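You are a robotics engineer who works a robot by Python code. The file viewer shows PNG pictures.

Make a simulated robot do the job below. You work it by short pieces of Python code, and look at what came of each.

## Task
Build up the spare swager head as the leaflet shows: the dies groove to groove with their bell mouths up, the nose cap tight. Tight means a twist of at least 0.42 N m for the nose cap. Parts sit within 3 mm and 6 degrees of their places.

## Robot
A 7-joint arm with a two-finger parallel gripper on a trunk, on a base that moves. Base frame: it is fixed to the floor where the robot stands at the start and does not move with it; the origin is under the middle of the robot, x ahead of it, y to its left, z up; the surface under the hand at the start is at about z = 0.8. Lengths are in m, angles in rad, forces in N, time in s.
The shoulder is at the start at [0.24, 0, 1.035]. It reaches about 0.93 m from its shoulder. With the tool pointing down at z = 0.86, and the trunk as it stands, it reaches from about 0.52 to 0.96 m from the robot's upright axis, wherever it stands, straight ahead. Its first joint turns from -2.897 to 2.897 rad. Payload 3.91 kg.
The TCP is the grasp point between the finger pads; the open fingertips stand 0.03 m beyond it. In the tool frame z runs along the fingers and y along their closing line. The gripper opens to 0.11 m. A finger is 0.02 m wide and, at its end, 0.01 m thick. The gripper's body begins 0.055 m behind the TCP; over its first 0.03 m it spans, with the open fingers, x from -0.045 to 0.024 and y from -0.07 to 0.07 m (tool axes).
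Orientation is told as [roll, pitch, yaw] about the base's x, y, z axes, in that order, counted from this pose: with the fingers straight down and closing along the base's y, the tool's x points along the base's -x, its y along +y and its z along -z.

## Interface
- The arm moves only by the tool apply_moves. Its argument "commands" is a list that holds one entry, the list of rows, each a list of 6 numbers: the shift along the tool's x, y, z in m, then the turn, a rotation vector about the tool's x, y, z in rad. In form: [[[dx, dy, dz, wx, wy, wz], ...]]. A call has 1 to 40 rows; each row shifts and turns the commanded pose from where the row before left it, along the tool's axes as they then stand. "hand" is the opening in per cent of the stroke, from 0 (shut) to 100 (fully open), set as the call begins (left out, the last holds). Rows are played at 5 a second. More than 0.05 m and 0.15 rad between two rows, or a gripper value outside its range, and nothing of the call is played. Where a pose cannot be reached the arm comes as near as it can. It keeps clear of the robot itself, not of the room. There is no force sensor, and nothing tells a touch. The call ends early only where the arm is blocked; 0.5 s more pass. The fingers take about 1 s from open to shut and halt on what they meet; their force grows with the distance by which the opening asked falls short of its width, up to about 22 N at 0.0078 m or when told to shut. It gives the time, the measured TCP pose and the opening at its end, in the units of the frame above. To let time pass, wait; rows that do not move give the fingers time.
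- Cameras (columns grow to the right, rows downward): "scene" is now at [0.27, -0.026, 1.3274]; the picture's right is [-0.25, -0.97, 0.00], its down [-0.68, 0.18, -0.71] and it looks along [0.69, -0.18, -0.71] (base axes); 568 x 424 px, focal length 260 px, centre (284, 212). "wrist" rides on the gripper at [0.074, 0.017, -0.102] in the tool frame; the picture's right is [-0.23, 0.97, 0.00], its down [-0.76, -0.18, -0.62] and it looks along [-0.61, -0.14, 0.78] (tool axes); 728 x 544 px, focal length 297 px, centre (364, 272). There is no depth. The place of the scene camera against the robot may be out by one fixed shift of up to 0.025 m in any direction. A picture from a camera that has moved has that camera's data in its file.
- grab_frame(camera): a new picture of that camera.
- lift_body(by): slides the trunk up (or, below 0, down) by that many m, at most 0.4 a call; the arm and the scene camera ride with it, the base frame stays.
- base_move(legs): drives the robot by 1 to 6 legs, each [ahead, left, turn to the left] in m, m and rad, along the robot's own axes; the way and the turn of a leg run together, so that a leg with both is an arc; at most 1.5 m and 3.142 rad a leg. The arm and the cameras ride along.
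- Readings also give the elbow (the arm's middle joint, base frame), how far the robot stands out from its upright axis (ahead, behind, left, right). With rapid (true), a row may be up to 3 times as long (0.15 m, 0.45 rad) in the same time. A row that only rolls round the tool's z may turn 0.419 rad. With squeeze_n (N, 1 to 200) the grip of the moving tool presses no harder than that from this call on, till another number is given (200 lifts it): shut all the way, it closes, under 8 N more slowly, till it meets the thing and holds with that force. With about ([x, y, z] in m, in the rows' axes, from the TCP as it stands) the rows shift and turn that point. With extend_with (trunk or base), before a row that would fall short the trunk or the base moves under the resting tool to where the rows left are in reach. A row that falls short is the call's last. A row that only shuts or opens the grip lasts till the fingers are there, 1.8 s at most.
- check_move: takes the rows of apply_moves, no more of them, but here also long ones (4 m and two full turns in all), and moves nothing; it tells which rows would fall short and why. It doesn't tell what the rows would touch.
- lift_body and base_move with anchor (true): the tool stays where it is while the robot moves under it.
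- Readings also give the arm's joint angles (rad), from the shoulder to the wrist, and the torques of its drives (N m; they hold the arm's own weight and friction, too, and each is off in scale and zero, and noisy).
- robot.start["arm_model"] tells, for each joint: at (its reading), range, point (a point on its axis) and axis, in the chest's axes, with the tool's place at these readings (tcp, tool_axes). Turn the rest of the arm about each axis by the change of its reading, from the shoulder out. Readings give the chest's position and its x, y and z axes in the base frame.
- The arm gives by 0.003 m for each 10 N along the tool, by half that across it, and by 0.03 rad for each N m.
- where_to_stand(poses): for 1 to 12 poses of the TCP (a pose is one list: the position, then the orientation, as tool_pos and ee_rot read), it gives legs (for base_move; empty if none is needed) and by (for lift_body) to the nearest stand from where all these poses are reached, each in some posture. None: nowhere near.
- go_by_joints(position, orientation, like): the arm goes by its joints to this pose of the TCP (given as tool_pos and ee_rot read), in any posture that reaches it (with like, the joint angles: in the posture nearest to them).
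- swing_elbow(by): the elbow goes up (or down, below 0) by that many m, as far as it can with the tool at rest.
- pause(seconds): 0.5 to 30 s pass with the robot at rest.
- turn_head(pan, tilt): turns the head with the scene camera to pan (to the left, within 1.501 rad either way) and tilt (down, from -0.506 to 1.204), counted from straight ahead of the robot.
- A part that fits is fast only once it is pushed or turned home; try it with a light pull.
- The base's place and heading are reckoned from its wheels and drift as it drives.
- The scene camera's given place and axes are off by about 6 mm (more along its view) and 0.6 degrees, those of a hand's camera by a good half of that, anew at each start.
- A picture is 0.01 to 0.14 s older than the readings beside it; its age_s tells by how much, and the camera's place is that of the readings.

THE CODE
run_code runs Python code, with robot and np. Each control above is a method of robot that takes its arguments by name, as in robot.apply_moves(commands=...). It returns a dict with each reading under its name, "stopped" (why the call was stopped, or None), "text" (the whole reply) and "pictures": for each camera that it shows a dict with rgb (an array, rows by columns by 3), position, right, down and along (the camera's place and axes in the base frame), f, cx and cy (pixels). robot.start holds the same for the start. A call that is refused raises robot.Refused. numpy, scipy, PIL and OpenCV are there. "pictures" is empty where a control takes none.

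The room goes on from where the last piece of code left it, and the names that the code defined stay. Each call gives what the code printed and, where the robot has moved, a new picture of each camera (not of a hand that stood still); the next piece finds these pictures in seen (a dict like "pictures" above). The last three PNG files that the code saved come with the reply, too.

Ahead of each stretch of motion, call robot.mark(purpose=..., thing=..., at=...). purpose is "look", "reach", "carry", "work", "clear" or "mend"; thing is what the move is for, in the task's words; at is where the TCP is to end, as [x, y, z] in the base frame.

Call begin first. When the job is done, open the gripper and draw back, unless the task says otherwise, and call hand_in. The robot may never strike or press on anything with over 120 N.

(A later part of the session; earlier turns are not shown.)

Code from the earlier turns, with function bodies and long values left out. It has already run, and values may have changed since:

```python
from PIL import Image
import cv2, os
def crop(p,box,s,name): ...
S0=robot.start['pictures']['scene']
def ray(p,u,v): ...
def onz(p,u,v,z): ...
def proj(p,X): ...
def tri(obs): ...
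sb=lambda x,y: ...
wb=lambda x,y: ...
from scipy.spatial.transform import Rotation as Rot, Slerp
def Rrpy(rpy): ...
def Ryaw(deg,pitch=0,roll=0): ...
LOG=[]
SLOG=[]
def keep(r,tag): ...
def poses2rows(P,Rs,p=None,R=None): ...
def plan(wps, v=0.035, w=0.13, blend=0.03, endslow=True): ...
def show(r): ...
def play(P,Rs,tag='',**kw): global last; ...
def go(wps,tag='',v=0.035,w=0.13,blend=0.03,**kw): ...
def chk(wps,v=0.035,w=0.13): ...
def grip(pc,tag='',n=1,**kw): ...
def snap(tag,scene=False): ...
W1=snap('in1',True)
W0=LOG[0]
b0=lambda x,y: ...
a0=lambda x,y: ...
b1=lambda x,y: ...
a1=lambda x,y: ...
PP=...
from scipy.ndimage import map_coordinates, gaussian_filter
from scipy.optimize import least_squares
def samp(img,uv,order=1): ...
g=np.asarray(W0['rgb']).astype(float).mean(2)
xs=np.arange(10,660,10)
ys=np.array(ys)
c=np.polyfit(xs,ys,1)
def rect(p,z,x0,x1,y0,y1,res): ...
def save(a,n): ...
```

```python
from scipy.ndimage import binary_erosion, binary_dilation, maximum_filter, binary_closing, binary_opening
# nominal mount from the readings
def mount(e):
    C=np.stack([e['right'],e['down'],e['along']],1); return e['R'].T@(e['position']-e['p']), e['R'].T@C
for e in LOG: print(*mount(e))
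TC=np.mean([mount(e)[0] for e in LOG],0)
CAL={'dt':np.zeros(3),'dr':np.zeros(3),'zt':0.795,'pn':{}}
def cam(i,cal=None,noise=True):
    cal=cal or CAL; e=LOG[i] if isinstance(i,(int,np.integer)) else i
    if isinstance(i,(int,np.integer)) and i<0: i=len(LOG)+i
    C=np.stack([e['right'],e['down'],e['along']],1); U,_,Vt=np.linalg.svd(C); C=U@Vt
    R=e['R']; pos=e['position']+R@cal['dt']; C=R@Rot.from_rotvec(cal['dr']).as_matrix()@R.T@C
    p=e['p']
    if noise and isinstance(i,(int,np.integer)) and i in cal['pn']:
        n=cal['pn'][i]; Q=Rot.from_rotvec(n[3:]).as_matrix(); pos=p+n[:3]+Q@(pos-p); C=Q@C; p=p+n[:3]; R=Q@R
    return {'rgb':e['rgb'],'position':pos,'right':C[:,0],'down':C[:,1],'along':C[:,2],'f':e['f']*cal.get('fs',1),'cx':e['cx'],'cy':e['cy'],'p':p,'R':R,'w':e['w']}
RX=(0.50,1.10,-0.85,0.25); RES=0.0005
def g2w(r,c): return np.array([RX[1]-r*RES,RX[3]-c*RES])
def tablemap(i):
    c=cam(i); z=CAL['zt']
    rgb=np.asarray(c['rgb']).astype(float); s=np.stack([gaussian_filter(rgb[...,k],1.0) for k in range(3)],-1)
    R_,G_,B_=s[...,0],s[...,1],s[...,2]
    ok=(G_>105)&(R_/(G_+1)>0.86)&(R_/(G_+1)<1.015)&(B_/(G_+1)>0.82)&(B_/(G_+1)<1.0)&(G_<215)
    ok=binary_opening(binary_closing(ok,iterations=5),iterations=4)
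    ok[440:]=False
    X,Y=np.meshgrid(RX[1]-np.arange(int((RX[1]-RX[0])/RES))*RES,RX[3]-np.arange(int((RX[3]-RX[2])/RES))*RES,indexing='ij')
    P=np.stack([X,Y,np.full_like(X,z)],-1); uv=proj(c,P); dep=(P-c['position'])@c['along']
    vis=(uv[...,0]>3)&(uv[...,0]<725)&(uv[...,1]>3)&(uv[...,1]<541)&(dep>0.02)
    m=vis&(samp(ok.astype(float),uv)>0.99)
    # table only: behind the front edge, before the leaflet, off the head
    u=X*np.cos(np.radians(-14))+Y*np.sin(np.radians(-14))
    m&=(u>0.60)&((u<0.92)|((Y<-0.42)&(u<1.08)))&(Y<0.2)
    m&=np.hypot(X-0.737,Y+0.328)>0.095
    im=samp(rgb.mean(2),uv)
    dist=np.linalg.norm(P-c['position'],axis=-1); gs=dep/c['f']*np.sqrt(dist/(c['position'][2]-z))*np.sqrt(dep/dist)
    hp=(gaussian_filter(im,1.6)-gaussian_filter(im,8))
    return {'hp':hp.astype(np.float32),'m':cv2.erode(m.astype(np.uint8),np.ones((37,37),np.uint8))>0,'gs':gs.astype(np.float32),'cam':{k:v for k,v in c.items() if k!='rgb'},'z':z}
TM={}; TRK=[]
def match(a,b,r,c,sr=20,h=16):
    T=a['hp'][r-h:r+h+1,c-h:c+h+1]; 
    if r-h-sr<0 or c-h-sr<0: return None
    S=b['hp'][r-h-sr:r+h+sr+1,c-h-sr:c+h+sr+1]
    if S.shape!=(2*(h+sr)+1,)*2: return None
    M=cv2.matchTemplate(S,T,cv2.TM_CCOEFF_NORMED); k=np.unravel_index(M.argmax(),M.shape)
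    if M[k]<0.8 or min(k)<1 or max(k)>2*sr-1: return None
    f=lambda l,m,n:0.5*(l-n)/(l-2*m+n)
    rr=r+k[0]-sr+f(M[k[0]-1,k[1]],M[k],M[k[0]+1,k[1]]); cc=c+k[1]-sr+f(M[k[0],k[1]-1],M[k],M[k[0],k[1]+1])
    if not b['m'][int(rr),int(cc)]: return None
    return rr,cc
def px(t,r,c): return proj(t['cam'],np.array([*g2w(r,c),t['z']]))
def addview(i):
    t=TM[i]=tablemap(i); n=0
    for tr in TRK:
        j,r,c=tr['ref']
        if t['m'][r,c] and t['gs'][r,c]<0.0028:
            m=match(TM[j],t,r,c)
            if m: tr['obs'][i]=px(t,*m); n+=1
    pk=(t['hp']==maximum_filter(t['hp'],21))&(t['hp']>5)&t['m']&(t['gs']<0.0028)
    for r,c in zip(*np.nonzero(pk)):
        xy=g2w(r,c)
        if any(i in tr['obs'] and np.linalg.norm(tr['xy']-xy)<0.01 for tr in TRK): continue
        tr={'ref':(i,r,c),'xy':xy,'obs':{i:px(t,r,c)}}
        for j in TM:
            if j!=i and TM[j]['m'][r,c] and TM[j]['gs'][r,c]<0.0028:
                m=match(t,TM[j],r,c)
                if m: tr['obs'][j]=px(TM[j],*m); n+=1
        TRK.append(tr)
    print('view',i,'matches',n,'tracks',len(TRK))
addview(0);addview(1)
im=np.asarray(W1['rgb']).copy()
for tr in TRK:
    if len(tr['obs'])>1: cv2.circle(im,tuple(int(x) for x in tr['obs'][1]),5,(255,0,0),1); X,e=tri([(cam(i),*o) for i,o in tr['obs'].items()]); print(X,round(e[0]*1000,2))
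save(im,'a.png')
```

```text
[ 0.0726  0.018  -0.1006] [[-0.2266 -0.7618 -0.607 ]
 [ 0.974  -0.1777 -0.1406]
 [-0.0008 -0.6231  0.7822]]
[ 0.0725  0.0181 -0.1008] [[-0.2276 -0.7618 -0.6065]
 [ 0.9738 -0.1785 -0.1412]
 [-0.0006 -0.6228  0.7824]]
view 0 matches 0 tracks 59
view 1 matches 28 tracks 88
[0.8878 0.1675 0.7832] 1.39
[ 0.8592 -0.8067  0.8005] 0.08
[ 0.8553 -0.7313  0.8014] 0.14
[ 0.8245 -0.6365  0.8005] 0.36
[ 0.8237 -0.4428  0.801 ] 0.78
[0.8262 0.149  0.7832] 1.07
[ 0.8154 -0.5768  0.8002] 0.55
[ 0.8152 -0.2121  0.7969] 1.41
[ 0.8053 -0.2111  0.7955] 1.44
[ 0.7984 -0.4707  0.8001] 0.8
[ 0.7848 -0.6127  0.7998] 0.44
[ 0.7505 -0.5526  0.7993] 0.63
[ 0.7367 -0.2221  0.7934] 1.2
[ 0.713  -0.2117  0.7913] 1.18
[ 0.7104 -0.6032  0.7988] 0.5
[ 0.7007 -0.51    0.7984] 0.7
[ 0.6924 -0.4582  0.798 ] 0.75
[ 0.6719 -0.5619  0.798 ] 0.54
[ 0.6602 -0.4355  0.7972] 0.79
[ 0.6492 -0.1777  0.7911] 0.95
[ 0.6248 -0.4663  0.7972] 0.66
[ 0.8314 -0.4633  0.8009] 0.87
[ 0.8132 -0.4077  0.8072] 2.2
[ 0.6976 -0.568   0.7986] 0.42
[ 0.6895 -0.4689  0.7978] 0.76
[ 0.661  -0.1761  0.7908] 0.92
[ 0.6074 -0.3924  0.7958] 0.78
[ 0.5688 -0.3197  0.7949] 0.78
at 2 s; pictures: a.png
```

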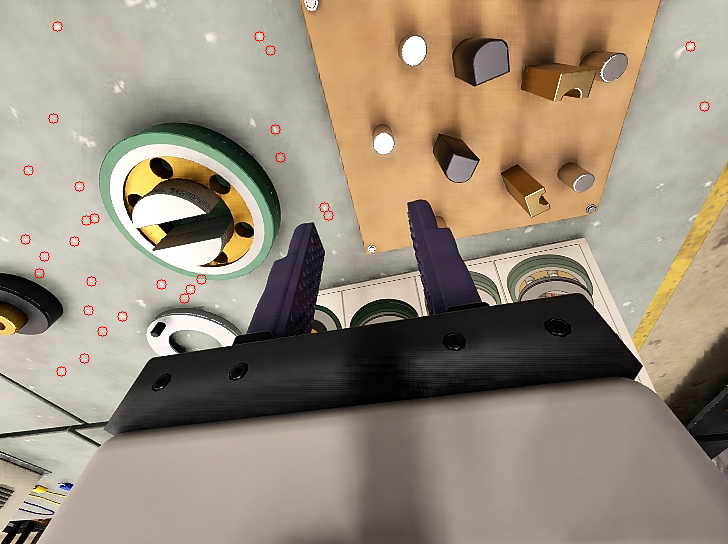

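```python
MAN={k:{0:np.array(a),1:np.array(b)} for k,(a,b) in PP.items() if k not in('r6','knob','scrBR')}
EXTRA=[]  # functions (cal)->residuals
def ba(sp=0.0003,sr=0.0006,verbose=True,fs=False):
    trs=[t for t in TRK if len(t['obs'])>1 and not t.get('bad')]
    views=sorted(set(i for t in trs for i in t['obs'])|set(i for m in MAN.values() for i in m))
    byv={i:(np.array([k for k,t in enumerate(trs) if i in t['obs']],int),np.array([t['obs'][i] for t in trs if i in t['obs']]).reshape(-1,2)) for i in views}
    def unpack(x): return {'dt':x[:3],'dr':x[3:6],'zt':x[6],'fs':1+x[7],'pn':{i:x[8+6*k:14+6*k] for k,i in enumerate(views)}}
    def res(x,det=False):
        cal=unpack(x); cs={i:cam(i,cal) for i in views}
        acc=np.zeros((len(trs),3)); ws=np.zeros(len(trs))
        for i,(ix,uv) in byv.items():
            if not len(ix): continue
            c=cs[i]; d=c['along']+np.outer((uv[:,0]-c['cx'])/c['f'],c['right'])+np.outer((uv[:,1]-c['cy'])/c['f'],c['down'])
            s=(cal['zt']-c['position'][2])/d[:,2]; w=(d[:,2]/np.linalg.norm(d,axis=1))/s**2*-1
            acc[ix]+=(c['position']+d*s[:,None])*w[:,None]; ws[ix]+=w
        X=acc/ws[:,None]; out=[]; D={}
        for i,(ix,uv) in byv.items():
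            if len(ix): e=proj(cs[i],X[ix])-uv; out.append(e.ravel()/0.25); D[i]=(ix,e)
        for k,m in MAN.items():
            Y,_=tri([(cs[i],*o) for i,o in m.items()])
            for i,o in m.items(): out.append((proj(cs[i],Y)-o)/0.6)
        o=np.concatenate(out); o=np.sign(o)*np.sqrt(2*4*(np.sqrt(1+o**2/4)-1))
        pri=[x[:3]/0.003,x[3:6]/0.006,[x[7]/(0.01 if fs else 0.0003)]]+[cal['pn'][i]/np.array([sp]*3+[sr]*3) for i in views]
        if det: return D,X
        return np.concatenate([o]+pri+[f(cal) for f in EXTRA])
    x0=np.concatenate([CAL['dt'],CAL['dr'],[CAL['zt'],0]]+[CAL['pn'].get(i,np.zeros(6)) for i in views])
    s=least_squares(res,x0,x_scale=0.001,max_nfev=15); CAL.update(unpack(s.x))
    D,X=res(s.x,True)
    for i,(ix,e) in D.items():
        for k in ix[np.linalg.norm(e,axis=1)>2.5]: trs[k]['bad']=True
    sd=np.sqrt(np.diag(np.linalg.inv(s.jac.T@s.jac)))
    print('dt mm',CAL['dt']*1000,'+-',sd[:3]*1000,'dr deg',np.degrees(CAL['dr']),'+-',np.degrees(sd[3:6]),'zt',round(CAL['zt'],4),'+-',round(sd[6]*1000,2),'fs',round(CAL['fs'],4),'cost',round(s.cost,1),'n',len(s.fun))
    if verbose:
        for i in views: print(i,LOG[i]['tag'],'n',len(D[i][0]) if i in D else 0,'rms',np.sqrt((D[i][1]**2).mean()).round(2) if i in D else 0,(CAL['pn'][i]*1000).round(2))
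ba();ba()
for k,m in MAN.items(): X,e=tri([(cam(i),*o) for i,o in m.items()]); print(k,X,round(e[0]*1000,2))
def overlay(i,curves,box,s,name,cal=None):
    c=cam(i,cal); im=np.asarray(crop(c,box,s,name)).copy()
    for cv_ in curves:
        uv=(proj(c,cv_)-box[:2])*s-0.5
        cv2.polylines(im,[(uv*16).astype(np.int32)],False,(255,0,0),1,cv2.LINE_AA,4)
    save(im,name); return im
def fingers(i,cal=None):
    c=cam(i,cal); out=[]
    for sg in(-1,1):
        y=sg*c['w']/2
        out.append(np.array([[0.01,y,-0.04],[0.01,y,0.03],[-0.01,y,0.03],[-0.01,y,-0.04]])@c['R'].T+c['p'])
        out.append(np.array([[0.01,y,0.03],[0.01,y+sg*0.01,0.03],[0.01,y+sg*0.01,0.01]])@c['R'].T+c['p'])
    return out
overlay(1,fingers(1),(240,180,500,340),5,'a.png');overlay(0,fingers(0),(160,170,600,360),3,'b.png');
```

```text
dt mm [ 3.9834 -4.3591 -0.0032] +- [2.3    2.1923 3.    ] dr deg [-0.0539 -0.1799  0.3787] +- [0.119  0.1097 0.2885] zt 0.7962 +- 3.25 fs 1.0 cost 29.9 n 219
0 start n 28 rms 0.17 [ 0.16 -0.18  0.14 -0.12 -0.65 -1.61]
1 in1 n 28 rms 0.13 [-0.16  0.18 -0.14  0.29  0.55  1.56]
dt mm [ 3.9834 -4.3591 -0.0032] +- [2.3    2.1923 3.    ] dr deg [-0.0539 -0.1799  0.3787] +- [0.119  0.1097 0.2885] zt 0.7962 +- 3.25 fs 1.0 cost 29.9 n 219
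0 start n 28 rms 0.17 [ 0.16 -0.18  0.14 -0.12 -0.65 -1.61]
1 in1 n 28 rms 0.13 [-0.16  0.18 -0.14  0.29  0.55  1.56]
scrBL [0.939  0.0524 0.8033] 0.13
scrFR [ 0.649  -0.1308  0.8007] 0.16
r1 [ 0.7095 -0.0751  0.8362] 0.15
r2 [ 0.7584 -0.1229  0.8355] 0.03
h1a [ 0.7466 -0.0466  0.8617] 0.57
h1b [ 0.7485 -0.0238  0.8633] 0.03
h2a [ 0.784  -0.0741  0.8638] 0.14
h2b [ 0.7984 -0.0571  0.8643] 0.07
h2abot [ 0.7826 -0.0739  0.8073] 0.28
d2bot [ 0.8531 -0.0285  0.7994] 0.01
d2bot2 [ 0.8473 -0.0136  0.8057] 0.33
d2a [ 0.8469 -0.0306  0.8664] 0.27
d2b [ 0.8774 -0.0256  0.8575] 0.07
d1a [0.7649 0.0059 0.8667] 0.17
d1b [0.7813 0.0008 0.8651] 0.1
hole166 [ 0.6826 -0.3198  0.8275] 0.14
hole106 [ 0.7206 -0.2833  0.8262] 0.06
hole46 [ 0.7718 -0.2977  0.8256] 0.1
slotA [ 0.7114 -0.367   0.8592] 0.02
slotB [ 0.7307 -0.2903  0.8632] 0.4
slotC [ 0.7371 -0.3736  0.8596] 0.47
slotD [ 0.7564 -0.3001  0.861 ] 0.34
at 2 s; pictures: a.png, b.png
```

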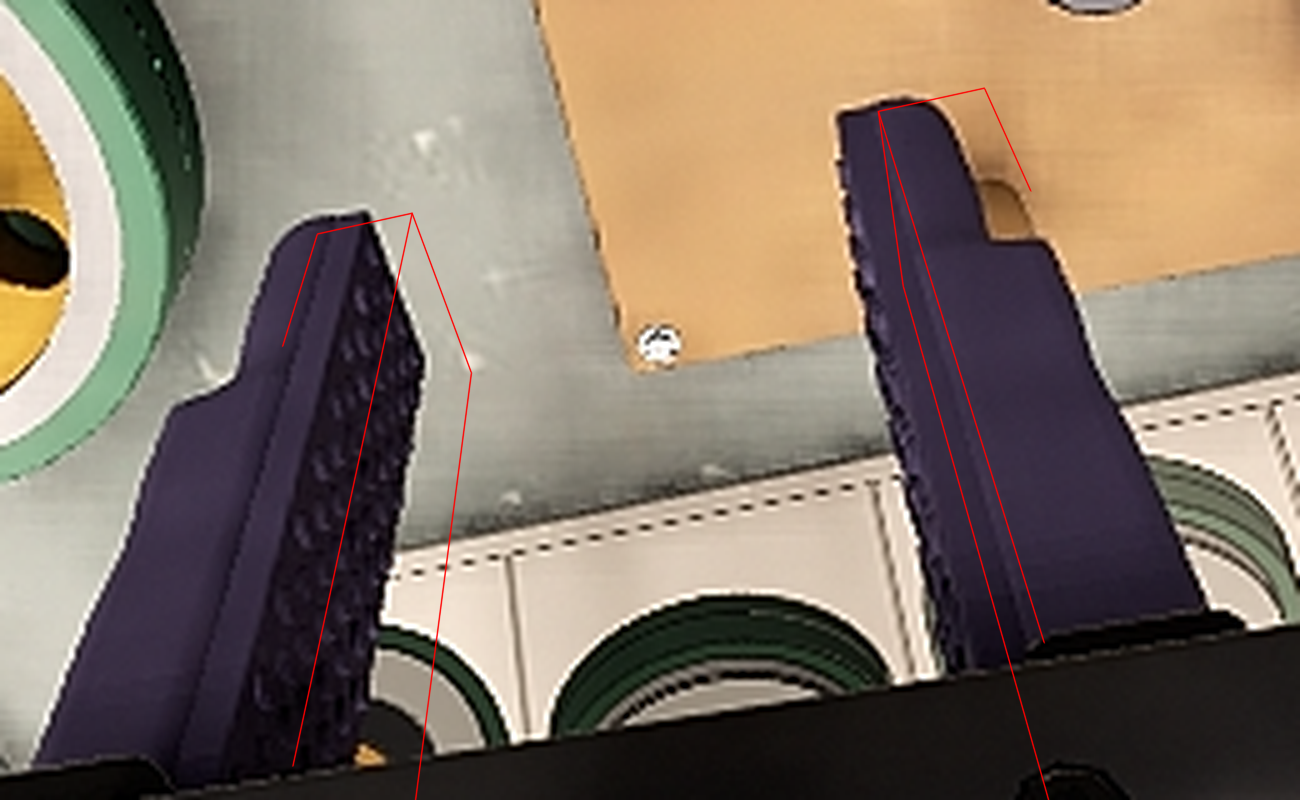

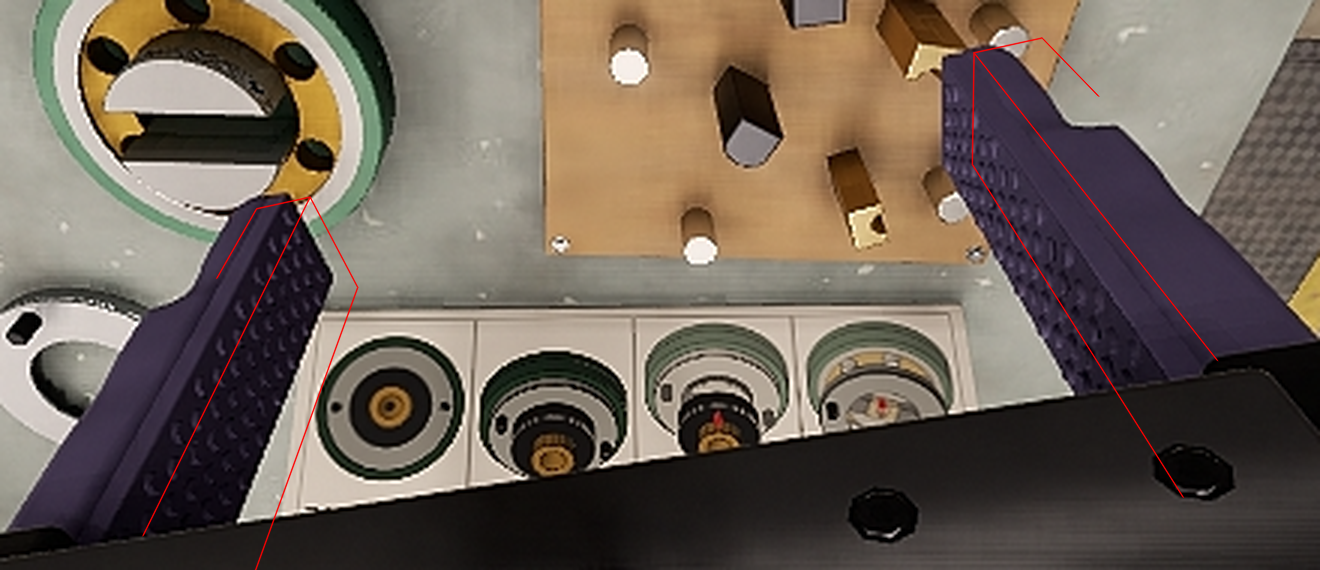

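```python
FT=[(1,(0.01,-1,0.03),(313.6,222.4)),(1,(-0.01,-1,0.03),(325,252.4)),(1,(0.01,1,0.03),(407.6,202.4)),
(0,(0.01,-1,0.03),(256,235.7)),(0,(-0.01,-1,0.03),(271.3,261.7)),(0,(0.01,1,0.03),(474.3,188.3)),(0,(-0.01,1,0.03),(474,222.7))]
def ftres(cal):
    o=[]
    for i,(x,s,z),uv in FT:
        c=cam(i,cal); o.append((proj(c,c['p']+c['R']@np.array([x,s*c['w']/2,z]))-uv)/0.9)
    return np.concatenate(o)
EXTRA[:]=[ftres]
ba(sp=0.0004,sr=0.0015); print(ftres(CAL)*0.9)
for k,m in MAN.items(): X,e=tri([(cam(i),*o) for i,o in m.items()]); print(k,X,round(e[0]*1000,2))
overlay(1,fingers(1),(240,180,500,340),5,'a.png');overlay(0,fingers(0),(160,170,600,360),3,'b.png');
```

```text
dt mm [ 3.619   0.0954 -1.2516] +- [0.4242 0.42   0.5438] dr deg [ 0.136  -0.3337  0.106 ] +- [0.1302 0.1232 0.1768] zt 0.797 +- 1.51 fs 1.0 cost 31.4 n 233
0 start n 28 rms 0.15 [ 0.11 -0.18  0.1  -0.93 -1.32 -2.28]
1 in1 n 28 rms 0.12 [-0.11  0.18 -0.1   1.    0.92  2.08]
[ 0.3778 -1.0523  1.2168  0.7034 -1.5222 -0.7484 -0.409  -1.7146  0.4715  2.2569 -0.1154 -0.8214  0.2579  1.6935]
scrBL [0.9397 0.0565 0.8053] 0.07
scrFR [ 0.6511 -0.1279  0.8015] 0.19
r1 [ 0.7113 -0.0717  0.837 ] 0.14
r2 [ 0.7605 -0.1193  0.8366] 0.0
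h1a [ 0.7483 -0.0428  0.8625] 0.57
h1b [ 0.75   -0.02    0.8642] 0.04
h2a [ 0.7857 -0.0702  0.8651] 0.13
h2b [ 0.8    -0.0532  0.8658] 0.07
h2abot [ 0.7842 -0.0703  0.8092] 0.27
d2bot [ 0.8538 -0.0249  0.8024] 0.07
d2bot2 [ 0.8482 -0.0099  0.8082] 0.26
d2a [ 0.8482 -0.0265  0.8681] 0.21
d2b [ 0.8785 -0.0214  0.8595] 0.02
d1a [0.7663 0.0098 0.8676] 0.15
d1b [0.7827 0.0047 0.8661] 0.08
hole166 [ 0.6856 -0.3175  0.8284] 0.18
hole106 [ 0.7236 -0.2806  0.8269] 0.06
hole46 [ 0.7753 -0.2951  0.8261] 0.07
slotA [ 0.7147 -0.3649  0.8601] 0.07
slotB [ 0.7338 -0.2876  0.864 ] 0.43
slotC [ 0.7407 -0.3715  0.8604] 0.44
slotD [ 0.7596 -0.2974  0.8617] 0.35
at 2 s; pictures: a.png, b.png
```

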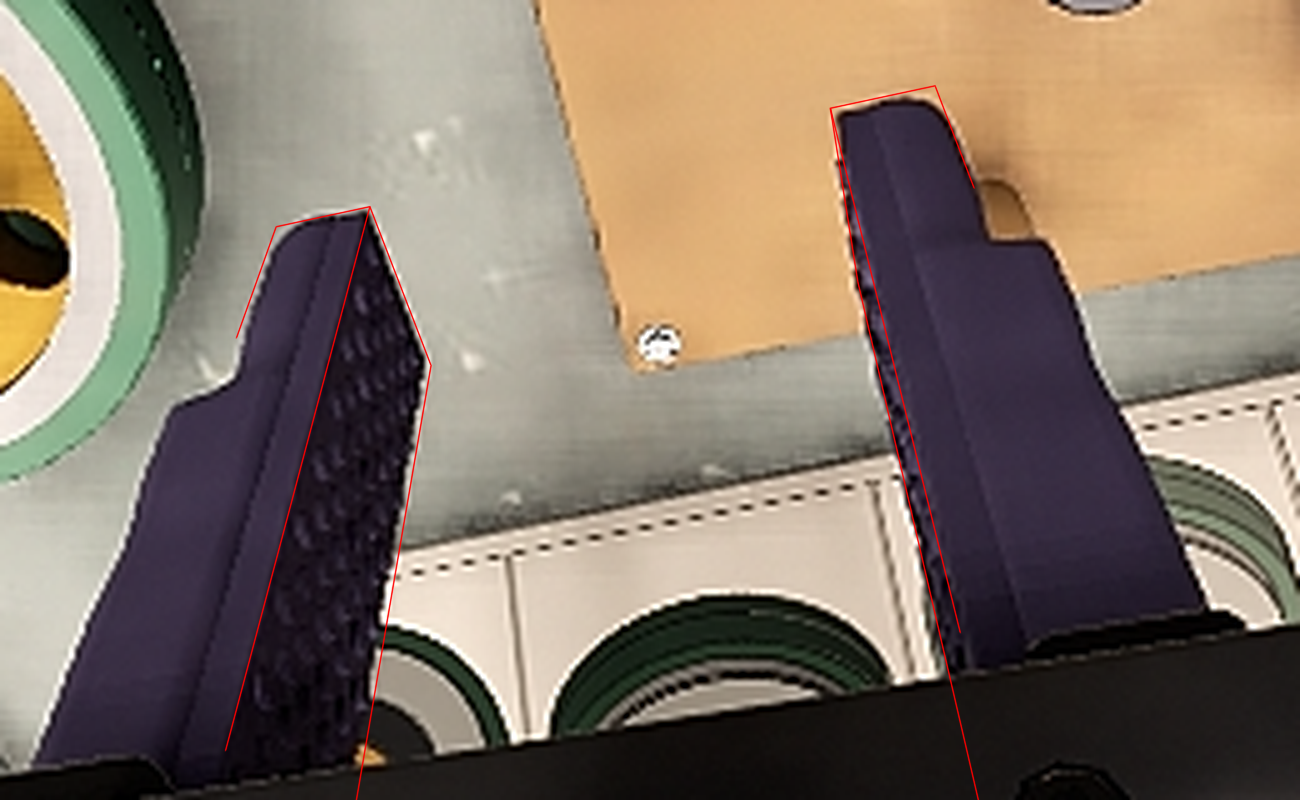

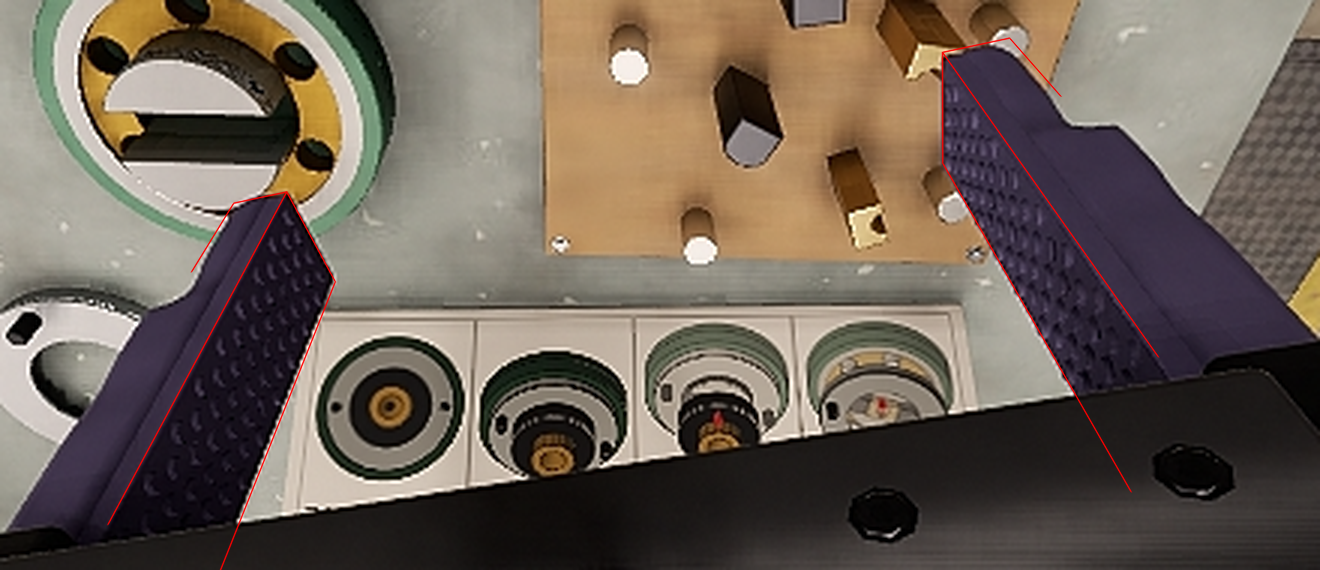

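```python
r=go([((0.7605,-0.1193,0.895),Ryaw(-14))],'pre1',hand=32)
snap('pre1',True); addview(2); ba(sp=0.0004,sr=0.0015)
```

```text
t 3.6 pos [0.7615, -0.1203, 0.8946] rot [ -0.06   0.   -14.21] w 0.0356 stop None | err mm [ 1.  -1.  -0.4] deg [-0.06  0.01 -0.21]
   q [-0.607, 1.681, 1.511, 1.66, 1.457, 1.621, 2.332] tq [0.32, 15.33, -10.29, -1.01, 0.12, -0.1, 0.09] elbow [0.5516, 0.1781, 1.0778]
code7:36: RuntimeWarning: invalid value encountered in sqrt
  dist=np.linalg.norm(P-c['position'],axis=-1); gs=dep/c['f']*np.sqrt(dist/(c['position'][2]-z))*np.sqrt(dep/dist)
view 2 matches 9 tracks 91
dt mm [ 3.7265  0.0592 -1.2014] +- [0.398  0.3486 0.5301] dr deg [ 0.1215 -0.379   0.1049] +- [0.0938 0.1025 0.1757] zt 0.798 +- 1.07 fs 1.0 cost 38.7 n 263
0 start n 31 rms 0.16 [ 0.09 -0.2  -0.   -0.98 -1.21 -1.42]
1 in1 n 29 rms 0.12 [-0.18  0.3   0.12  1.07  1.24  2.82]
2 pre1 n 8 rms 0.19 [ 0.09 -0.1  -0.12 -0.03 -0.5  -1.6 ]
at 4 s; pictures: scene, wrist
```

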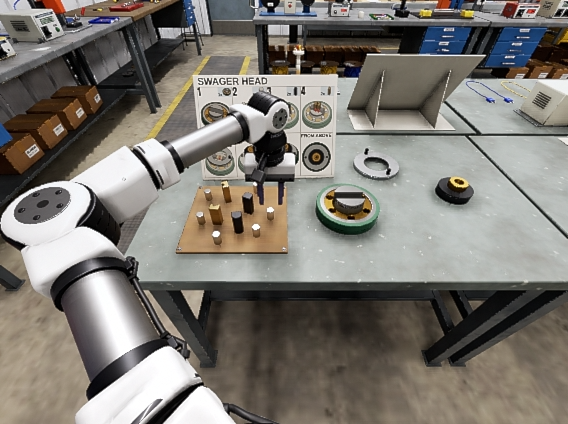

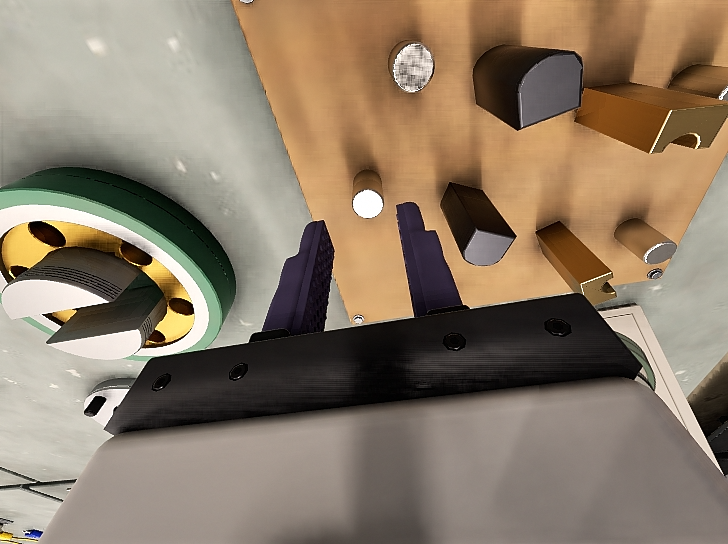

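```python
crop(LOG[2],(0,155,250,375),5,'a.png')
crop(LOG[2],(330,20,728,320),3.4,'b.png')
crop(SLOG[-1],(185,65,345,185),7,'c.png')
```

```text
at 4 s; pictures: a.png, b.png, c.png
```

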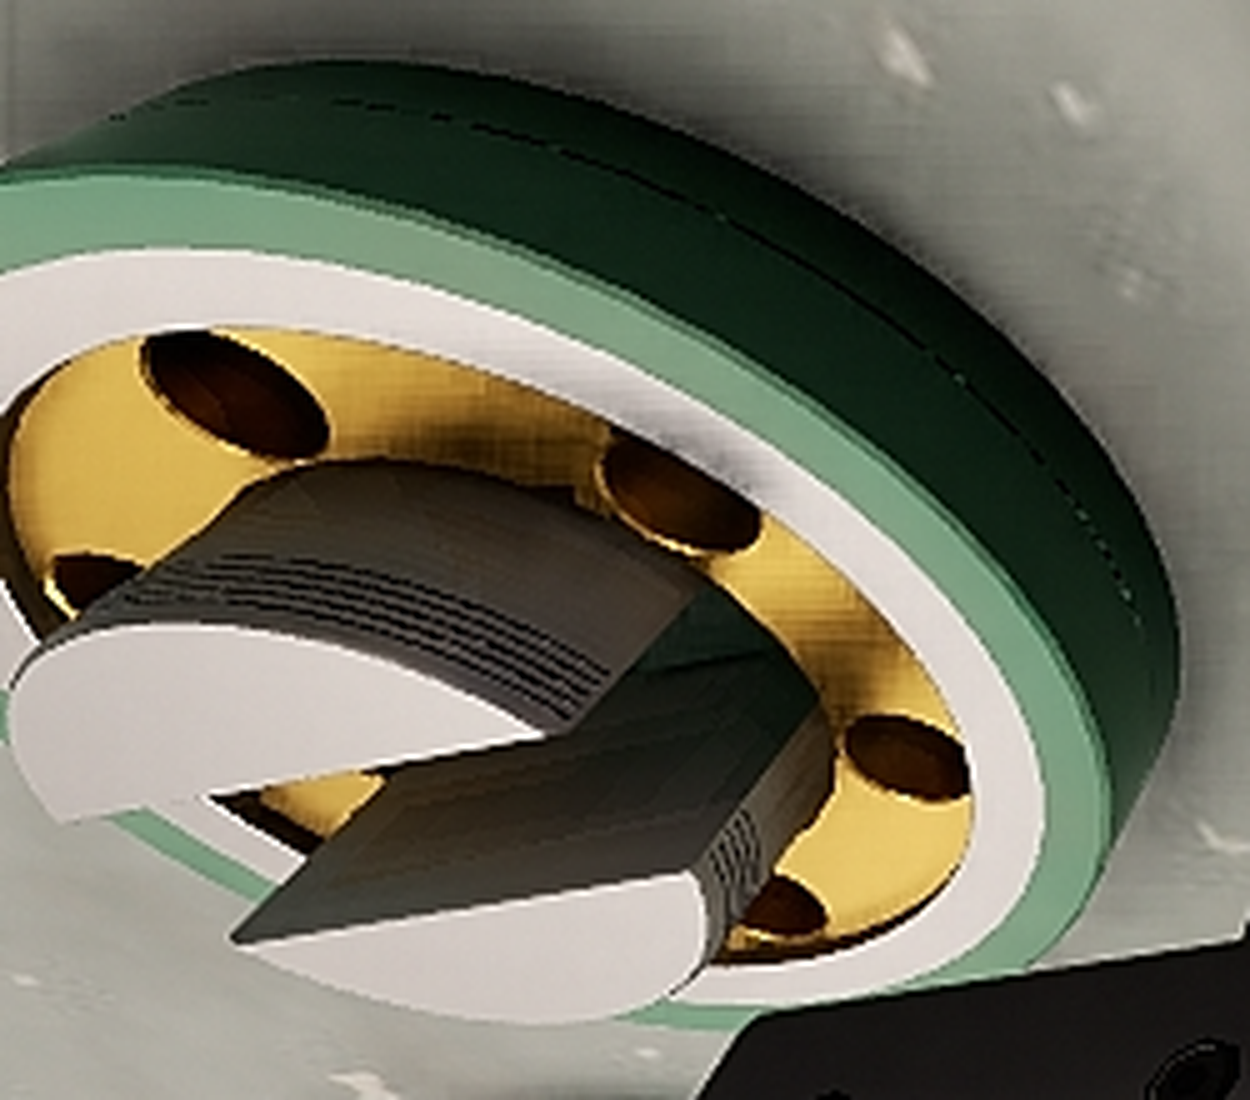

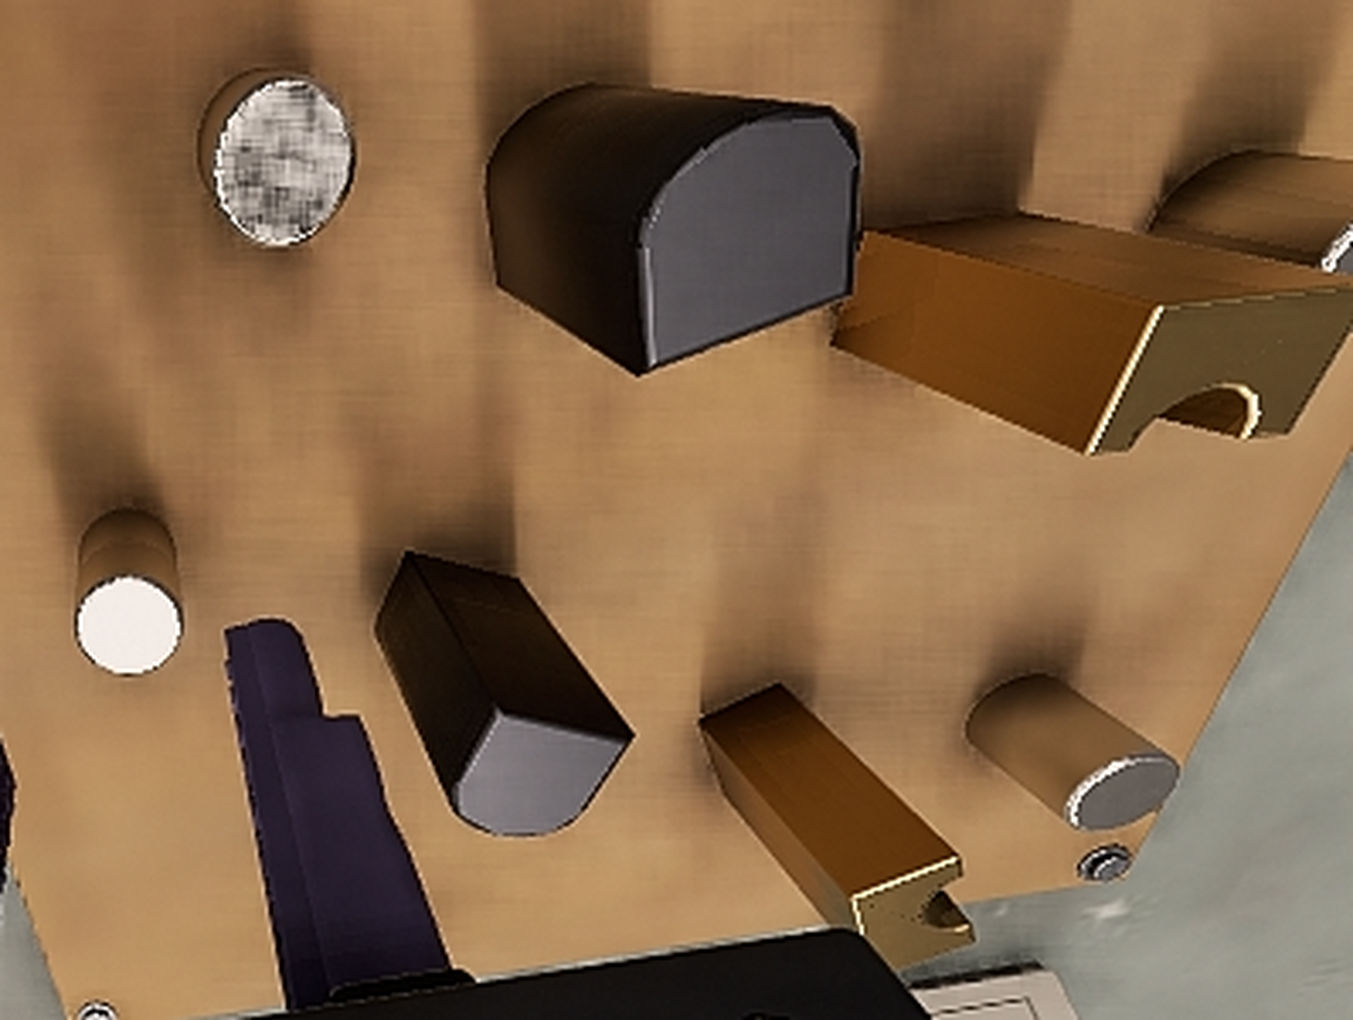

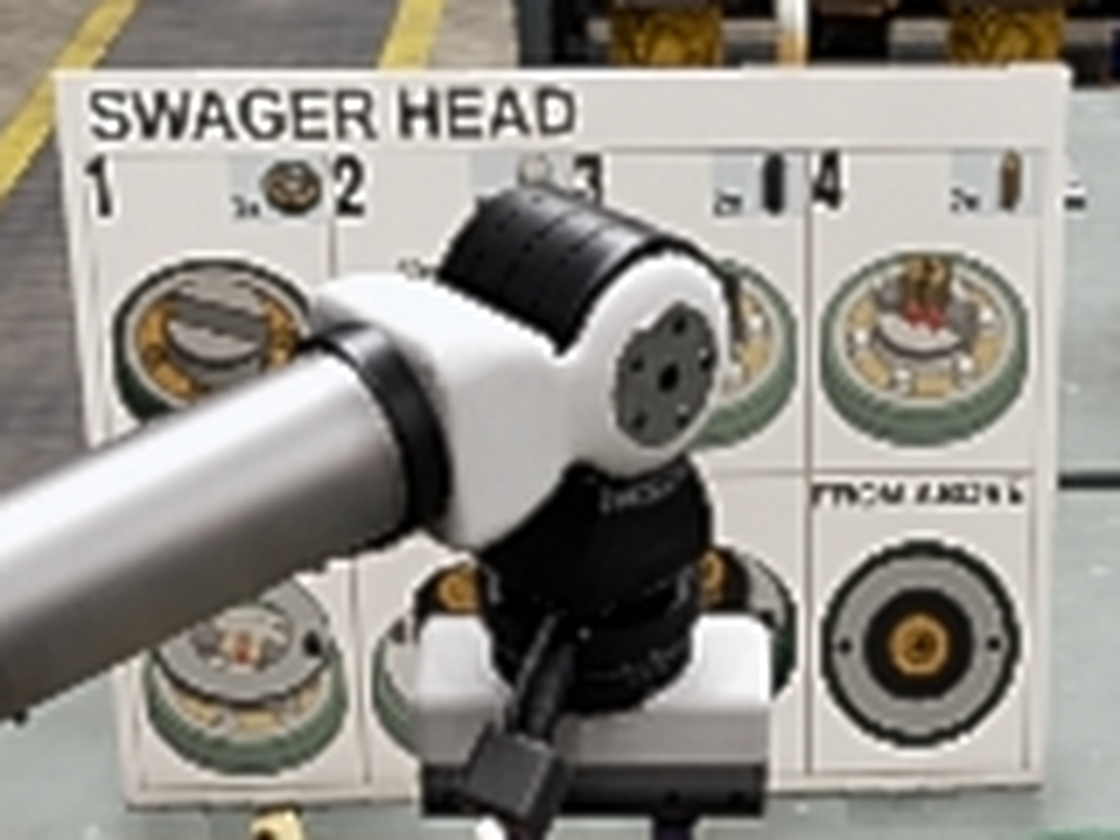

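```python
a2=lambda x,y:(x/5,155+y/5); b2=lambda x,y:(330+x/3.4,20+y/3.4)
for k,v in {'scrBL':b2(1104,863),'r1':b2(285,163),'r2':b2(128,625),'h1a':b2(640,376),'h1b':b2(854,295),'h2a':b2(497,709),'h2b':b2(635,736),'h2abot':b2(408,551),'d2bot':b2(699,720),'d2bot2':b2(781,684),'d2a':b2(853,897),'d1a':b2(1160,306),'d1b':b2(1088,454),
 'hole166':a2(235,394),'hole46':a2(908,758),'slotA':a2(65,825),'slotB':a2(547,735),'slotC':a2(238,944),'slotD':a2(692,870)}.items(): MAN[k][2]=np.array(v)
del MAN['d2b']
ba(sp=0.0004,sr=0.0015)
for k,m in MAN.items(): X,e=tri([(cam(i),*o) for i,o in m.items()]); print(k,X,(np.array(e)*1000).round(2))
save(np.vstack([np.hstack([rect(cam(i),z,0.645,0.835,-0.425,-0.235,0.0004) for i in (0,1,2)]) for z in(0.828,0.862)]),'a.png')
```

```text
dt mm [ 3.7323  0.0477 -1.1931] +- [0.3886 0.3436 0.528 ] dr deg [ 0.1232 -0.3815  0.0946] +- [0.091  0.0956 0.1751] zt 0.7981 +- 0.97 fs 1.0 cost 42.5 n 297
0 start n 31 rms 0.16 [ 0.11 -0.18 -0.02 -0.94 -1.22 -1.4 ]
1 in1 n 29 rms 0.12 [-0.21  0.33  0.18  1.15  1.16  2.85]
2 pre1 n 8 rms 0.19 [ 0.1  -0.15 -0.16 -0.17 -0.41 -1.6 ]
scrBL [0.9372 0.0556 0.8086] [0.24 0.24 0.19]
scrFR [ 0.6511 -0.1277  0.8025] [0.19 0.19]
r1 [ 0.7112 -0.0715  0.8379] [0.26 0.01 0.25]
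r2 [ 0.7603 -0.1191  0.8376] [0.05 0.04 0.09]
h1a [ 0.7479 -0.0428  0.8637] [0.56 0.6  0.11]
h1b [ 0.7495 -0.0202  0.8658] [0.09 0.11 0.1 ]
h2a [ 0.7856 -0.0701  0.8654] [0.22 0.11 0.19]
h2b [ 0.8002 -0.0529  0.8654] [0.15 0.06 0.12]
h2abot [ 0.7848 -0.0701  0.8078] [0.48 0.17 0.32]
d2bot [ 0.8516 -0.0253  0.8065] [0.15 0.28 0.15]
d2bot2 [ 0.847  -0.0101  0.8106] [0.28 0.27 0.12]
d2a [ 0.8482 -0.0262  0.8681] [0.21 0.23 0.06]
d1a [0.7661 0.01   0.8678] [0.14 0.2  0.1 ]
d1b [0.7825 0.0048 0.8665] [0.09 0.11 0.07]
hole166 [ 0.6857 -0.3165  0.8297] [0.2  0.18 0.04]
hole106 [ 0.7236 -0.2799  0.828 ] [0.06 0.06]
hole46 [ 0.7744 -0.2931  0.8294] [0.31 0.24 0.21]
slotA [ 0.7148 -0.3635  0.8617] [0.23 0.09 0.23]
slotB [ 0.7338 -0.2875  0.864 ] [0.35 0.62 0.45]
slotC [ 0.7406 -0.3704  0.8616] [0.46 0.43 0.06]
slotD [ 0.7598 -0.2971  0.862 ] [0.36 0.37 0.09]
at 4 s; pictures: a.png
```

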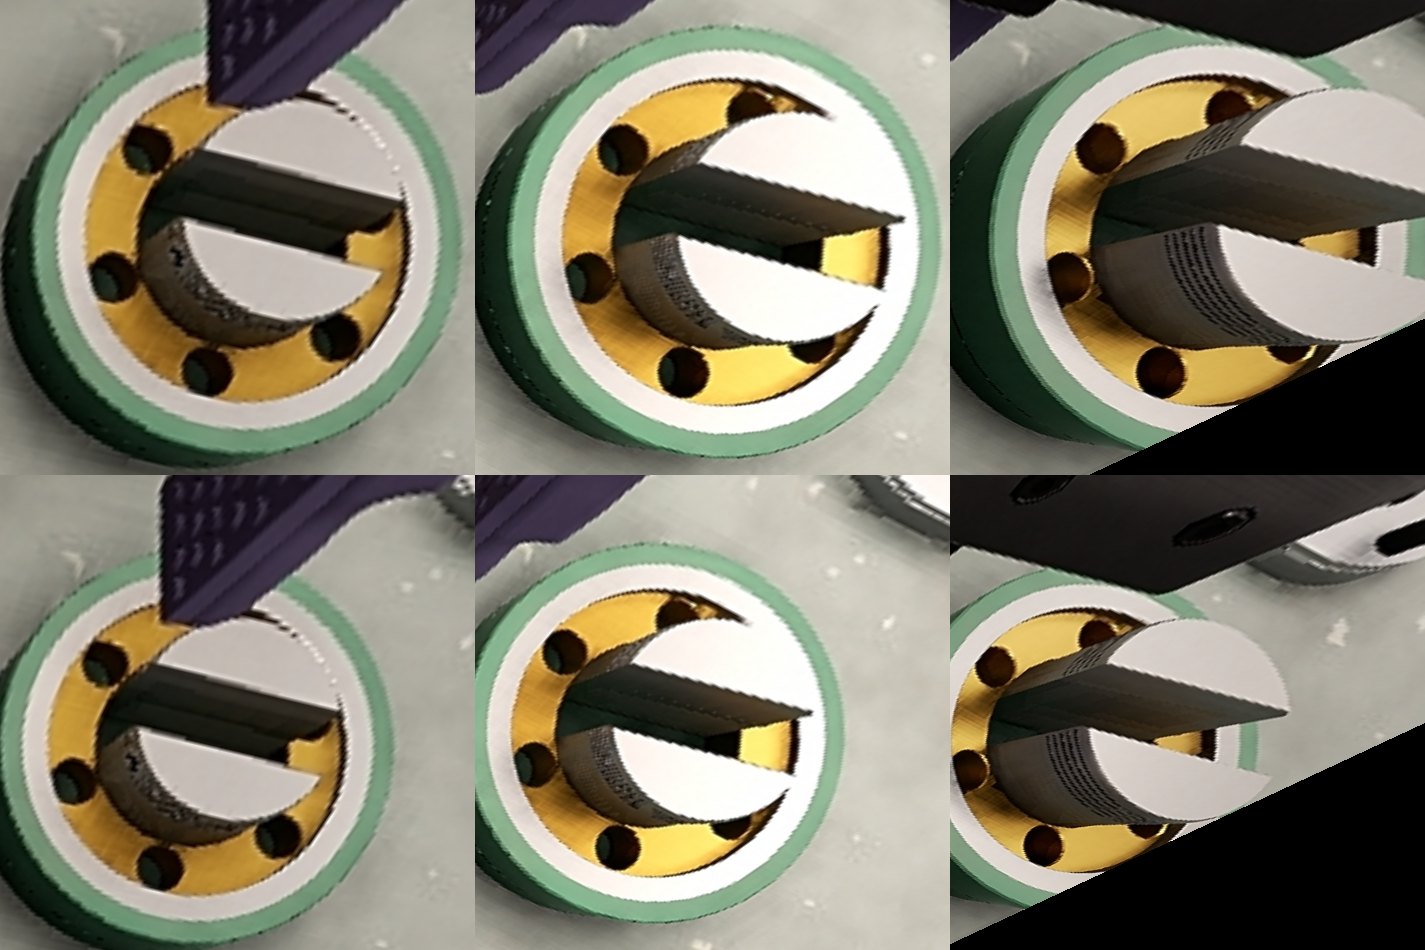

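```python
def circ(x,y,z,r,n=40,a0=0,a1=360):
    a=np.radians(np.linspace(a0,a1,n)); return np.stack([x+r*np.cos(a),y+r*np.sin(a),np.full(n,z)],1)
def line(a,b,n=20): return np.linspace(np.array(a,float),np.array(b,float),n)
def U(deg): return np.array([np.cos(np.radians(deg)),np.sin(np.radians(deg)),0.])
def gripmask(c,held=0):
    m=np.zeros((544,728),np.uint8)
    cv2.fillPoly(m,[np.array([(0,544),(100,425),(146,352),(583,288),(646,368),(728,460),(728,544)])],1)
    for sg in(-1,1):
        for z0,z1,t in((0.031,0.012,0.011),(0.014,-0.05,0.022)):
            P=np.array([[x,sg*(c['w']/2-0.0005+d),z] for x in(-0.011,0.011) for d in(0,t) for z in(z0,z1)])@c['R'].T+c['p']
            cv2.fillConvexPoly(m,cv2.convexHull(proj(c,P).astype(np.int32)),1)
    return cv2.dilate(m,np.ones((5,5),np.uint8))>0
def occl(c,P,cyls):
    o=np.zeros(len(P),bool)
    for (x,y,r,z0,z1) in cyls:
        for z in np.linspace(z0,z1,12):
            t=(z-P[:,2])/(c['position'][2]-P[:,2]); Q=P+(c['position']-P)*t[:,None]
            o|=(t>0.002)&(np.hypot(Q[:,0]-x,Q[:,1]-y)<r)
    return o
def edges(c,cv_,sr,cyls=(),mask=None,thr=12,pol=0):
    uv=proj(c,cv_); t=np.gradient(uv,axis=0); t/=np.linalg.norm(t,axis=1)[:,None]+1e-9; n=np.stack([t[:,1],-t[:,0]],1)
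    ok=(uv[:,0]>4)&(uv[:,0]<724)&(uv[:,1]>4)&(uv[:,1]<540)&((cv_-c['position'])@c['along']>0.02)&~occl(c,cv_,cyls)
    if mask is not None: ok&=~mask[np.clip(uv[:,1].astype(int),0,543),np.clip(uv[:,0].astype(int),0,727)]
    s=np.arange(-sr-1,sr+1.01,0.2); img=np.asarray(c['rgb']).astype(float)
    pr=np.mean([samp(img,uv[:,None]+n[:,None]*s[None,:,None]+t[:,None]*d) for d in(-0.7,0,0.7)],0)
    gr=np.gradient(gaussian_filter(pr,(0,2,0)),axis=1)/0.2
    g=np.linalg.norm(gr,axis=2)/1.7 if pol==0 else pol*gr.mean(2)
    g=g[:,5:-5]; k=g.argmax(1); ok&=(k>0)&(k<g.shape[1]-1)&(g.max(1)>thr)
    return ok,uv+n*s[5:-5][k][:,None],n
def efit(model,par,free,views,srs=(3,2,1.5),cyls=lambda p,name:(),verbose=True,masks=None,pol={},camf=None):
    par=dict(par); cs={i:(camf or cam)(i) for i in views}; ms={i:gripmask(cs[i])|(masks[i] if masks and i in masks else False) for i in views}
    for sr in srs:
        cur=model(par); ob=[]
        for i in views:
            for nm,cv_ in cur.items():
                ok,q,n=edges(cs[i],cv_,sr,cyls(par,nm),ms[i],pol=pol.get(nm,0))
                if ok.any(): ob.append((i,nm,ok,q[ok],n[ok]))
        def res(x):
            cur=model({**par,**dict(zip(free,x))})
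            return np.concatenate([((proj(cs[i],cur[nm][ok])-q)*n).sum(1) for i,nm,ok,q,n in ob])
        s=least_squares(res,[par[k] for k in free],loss='cauchy',f_scale=0.4,x_scale=[1 if k.startswith('a') else 0.001 for k in free])
        par.update(zip(free,map(float,s.x)))
    if verbose: print({k:round(par[k],4) for k in free},'n',len(s.fun),'med',np.median(abs(s.fun)).round(2))
    efit.ob=ob
    return par
def headm(p):
    x,y=p['x'],p['y']; o={'g':circ(x,y,p['zr'],p['rg'],120),'w':circ(x,y,p['zr'],p['rw'],100)}
    for k in range(6):
        h=np.array([x,y,0])+U(p['ah']+60*k)*p['rh']; o['p%d'%k]=circ(h[0],h[1],p['zc'],p['rp'],30)
    C=np.array([x,y,p['zh']]); u=U(p['as']); v=U(p['as']+90)
    for sg in(-1,1):
        o['s%d'%sg]=line(C+sg*v*p['sw']-u*0.035,C+sg*v*p['sw']+u*0.035,30)
        o['t%d'%sg]=circ(x,y,p['zh'],p['rs'],40,p['as']+sg*25,p['as']+sg*155)
    return o
hc=lambda p,nm:[(p['x'],p['y'],0.0435,p['zc'],p['zh'])] if nm[0] in 'gwp' else []
H={'x':0.7372,'y':-0.3295,'zr':0.832,'rg':0.076,'rw':0.0645,'zc':0.829,'rh':0.053,'rp':0.0098,'ah':45.5,'zh':0.862,'rs':0.041,'sw':0.0135,'as':75.5}
H=efit(headm,H,list(H),[0,1,2],srs=(4,3,2,1.5),cyls=hc)
overlay(2,headm(H).values(),(0,155,250,375),5,'a.png');overlay(1,headm(H).values(),(90,110,300,290),6,'b.png')
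rolm=lambda p:{'c':circ(p['x'],p['y'],p['z'],p['r'],40)}
for nm,(x,y),vs in(('r2',(0.7603,-0.1191),[0,1,2]),('r1',(0.7112,-0.0715),[0,1,2])):
    efit(rolm,{'x':x,'y':y,'z':0.8377,'r':0.0085},['x','y','z','r'],vs)
```

```text
{'x': 0.7372, 'y': -0.3303, 'zr': 0.8342, 'rg': 0.075, 'rw': 0.0643, 'zc': 0.8299, 'rh': 0.0529, 'rp': 0.0101, 'ah': 45.0553, 'zh': 0.8621, 'rs': 0.0403, 'sw': 0.0134, 'as': 74.9702} n 1157 med 0.11
{'x': 0.7604, 'y': -0.1191, 'z': 0.8382, 'r': 0.0087} n 120 med 0.12
{'x': 0.7115, 'y': -0.0717, 'z': 0.8375, 'r': 0.0088} n 120 med 0.11
at 4 s; pictures: a.png, b.png
```

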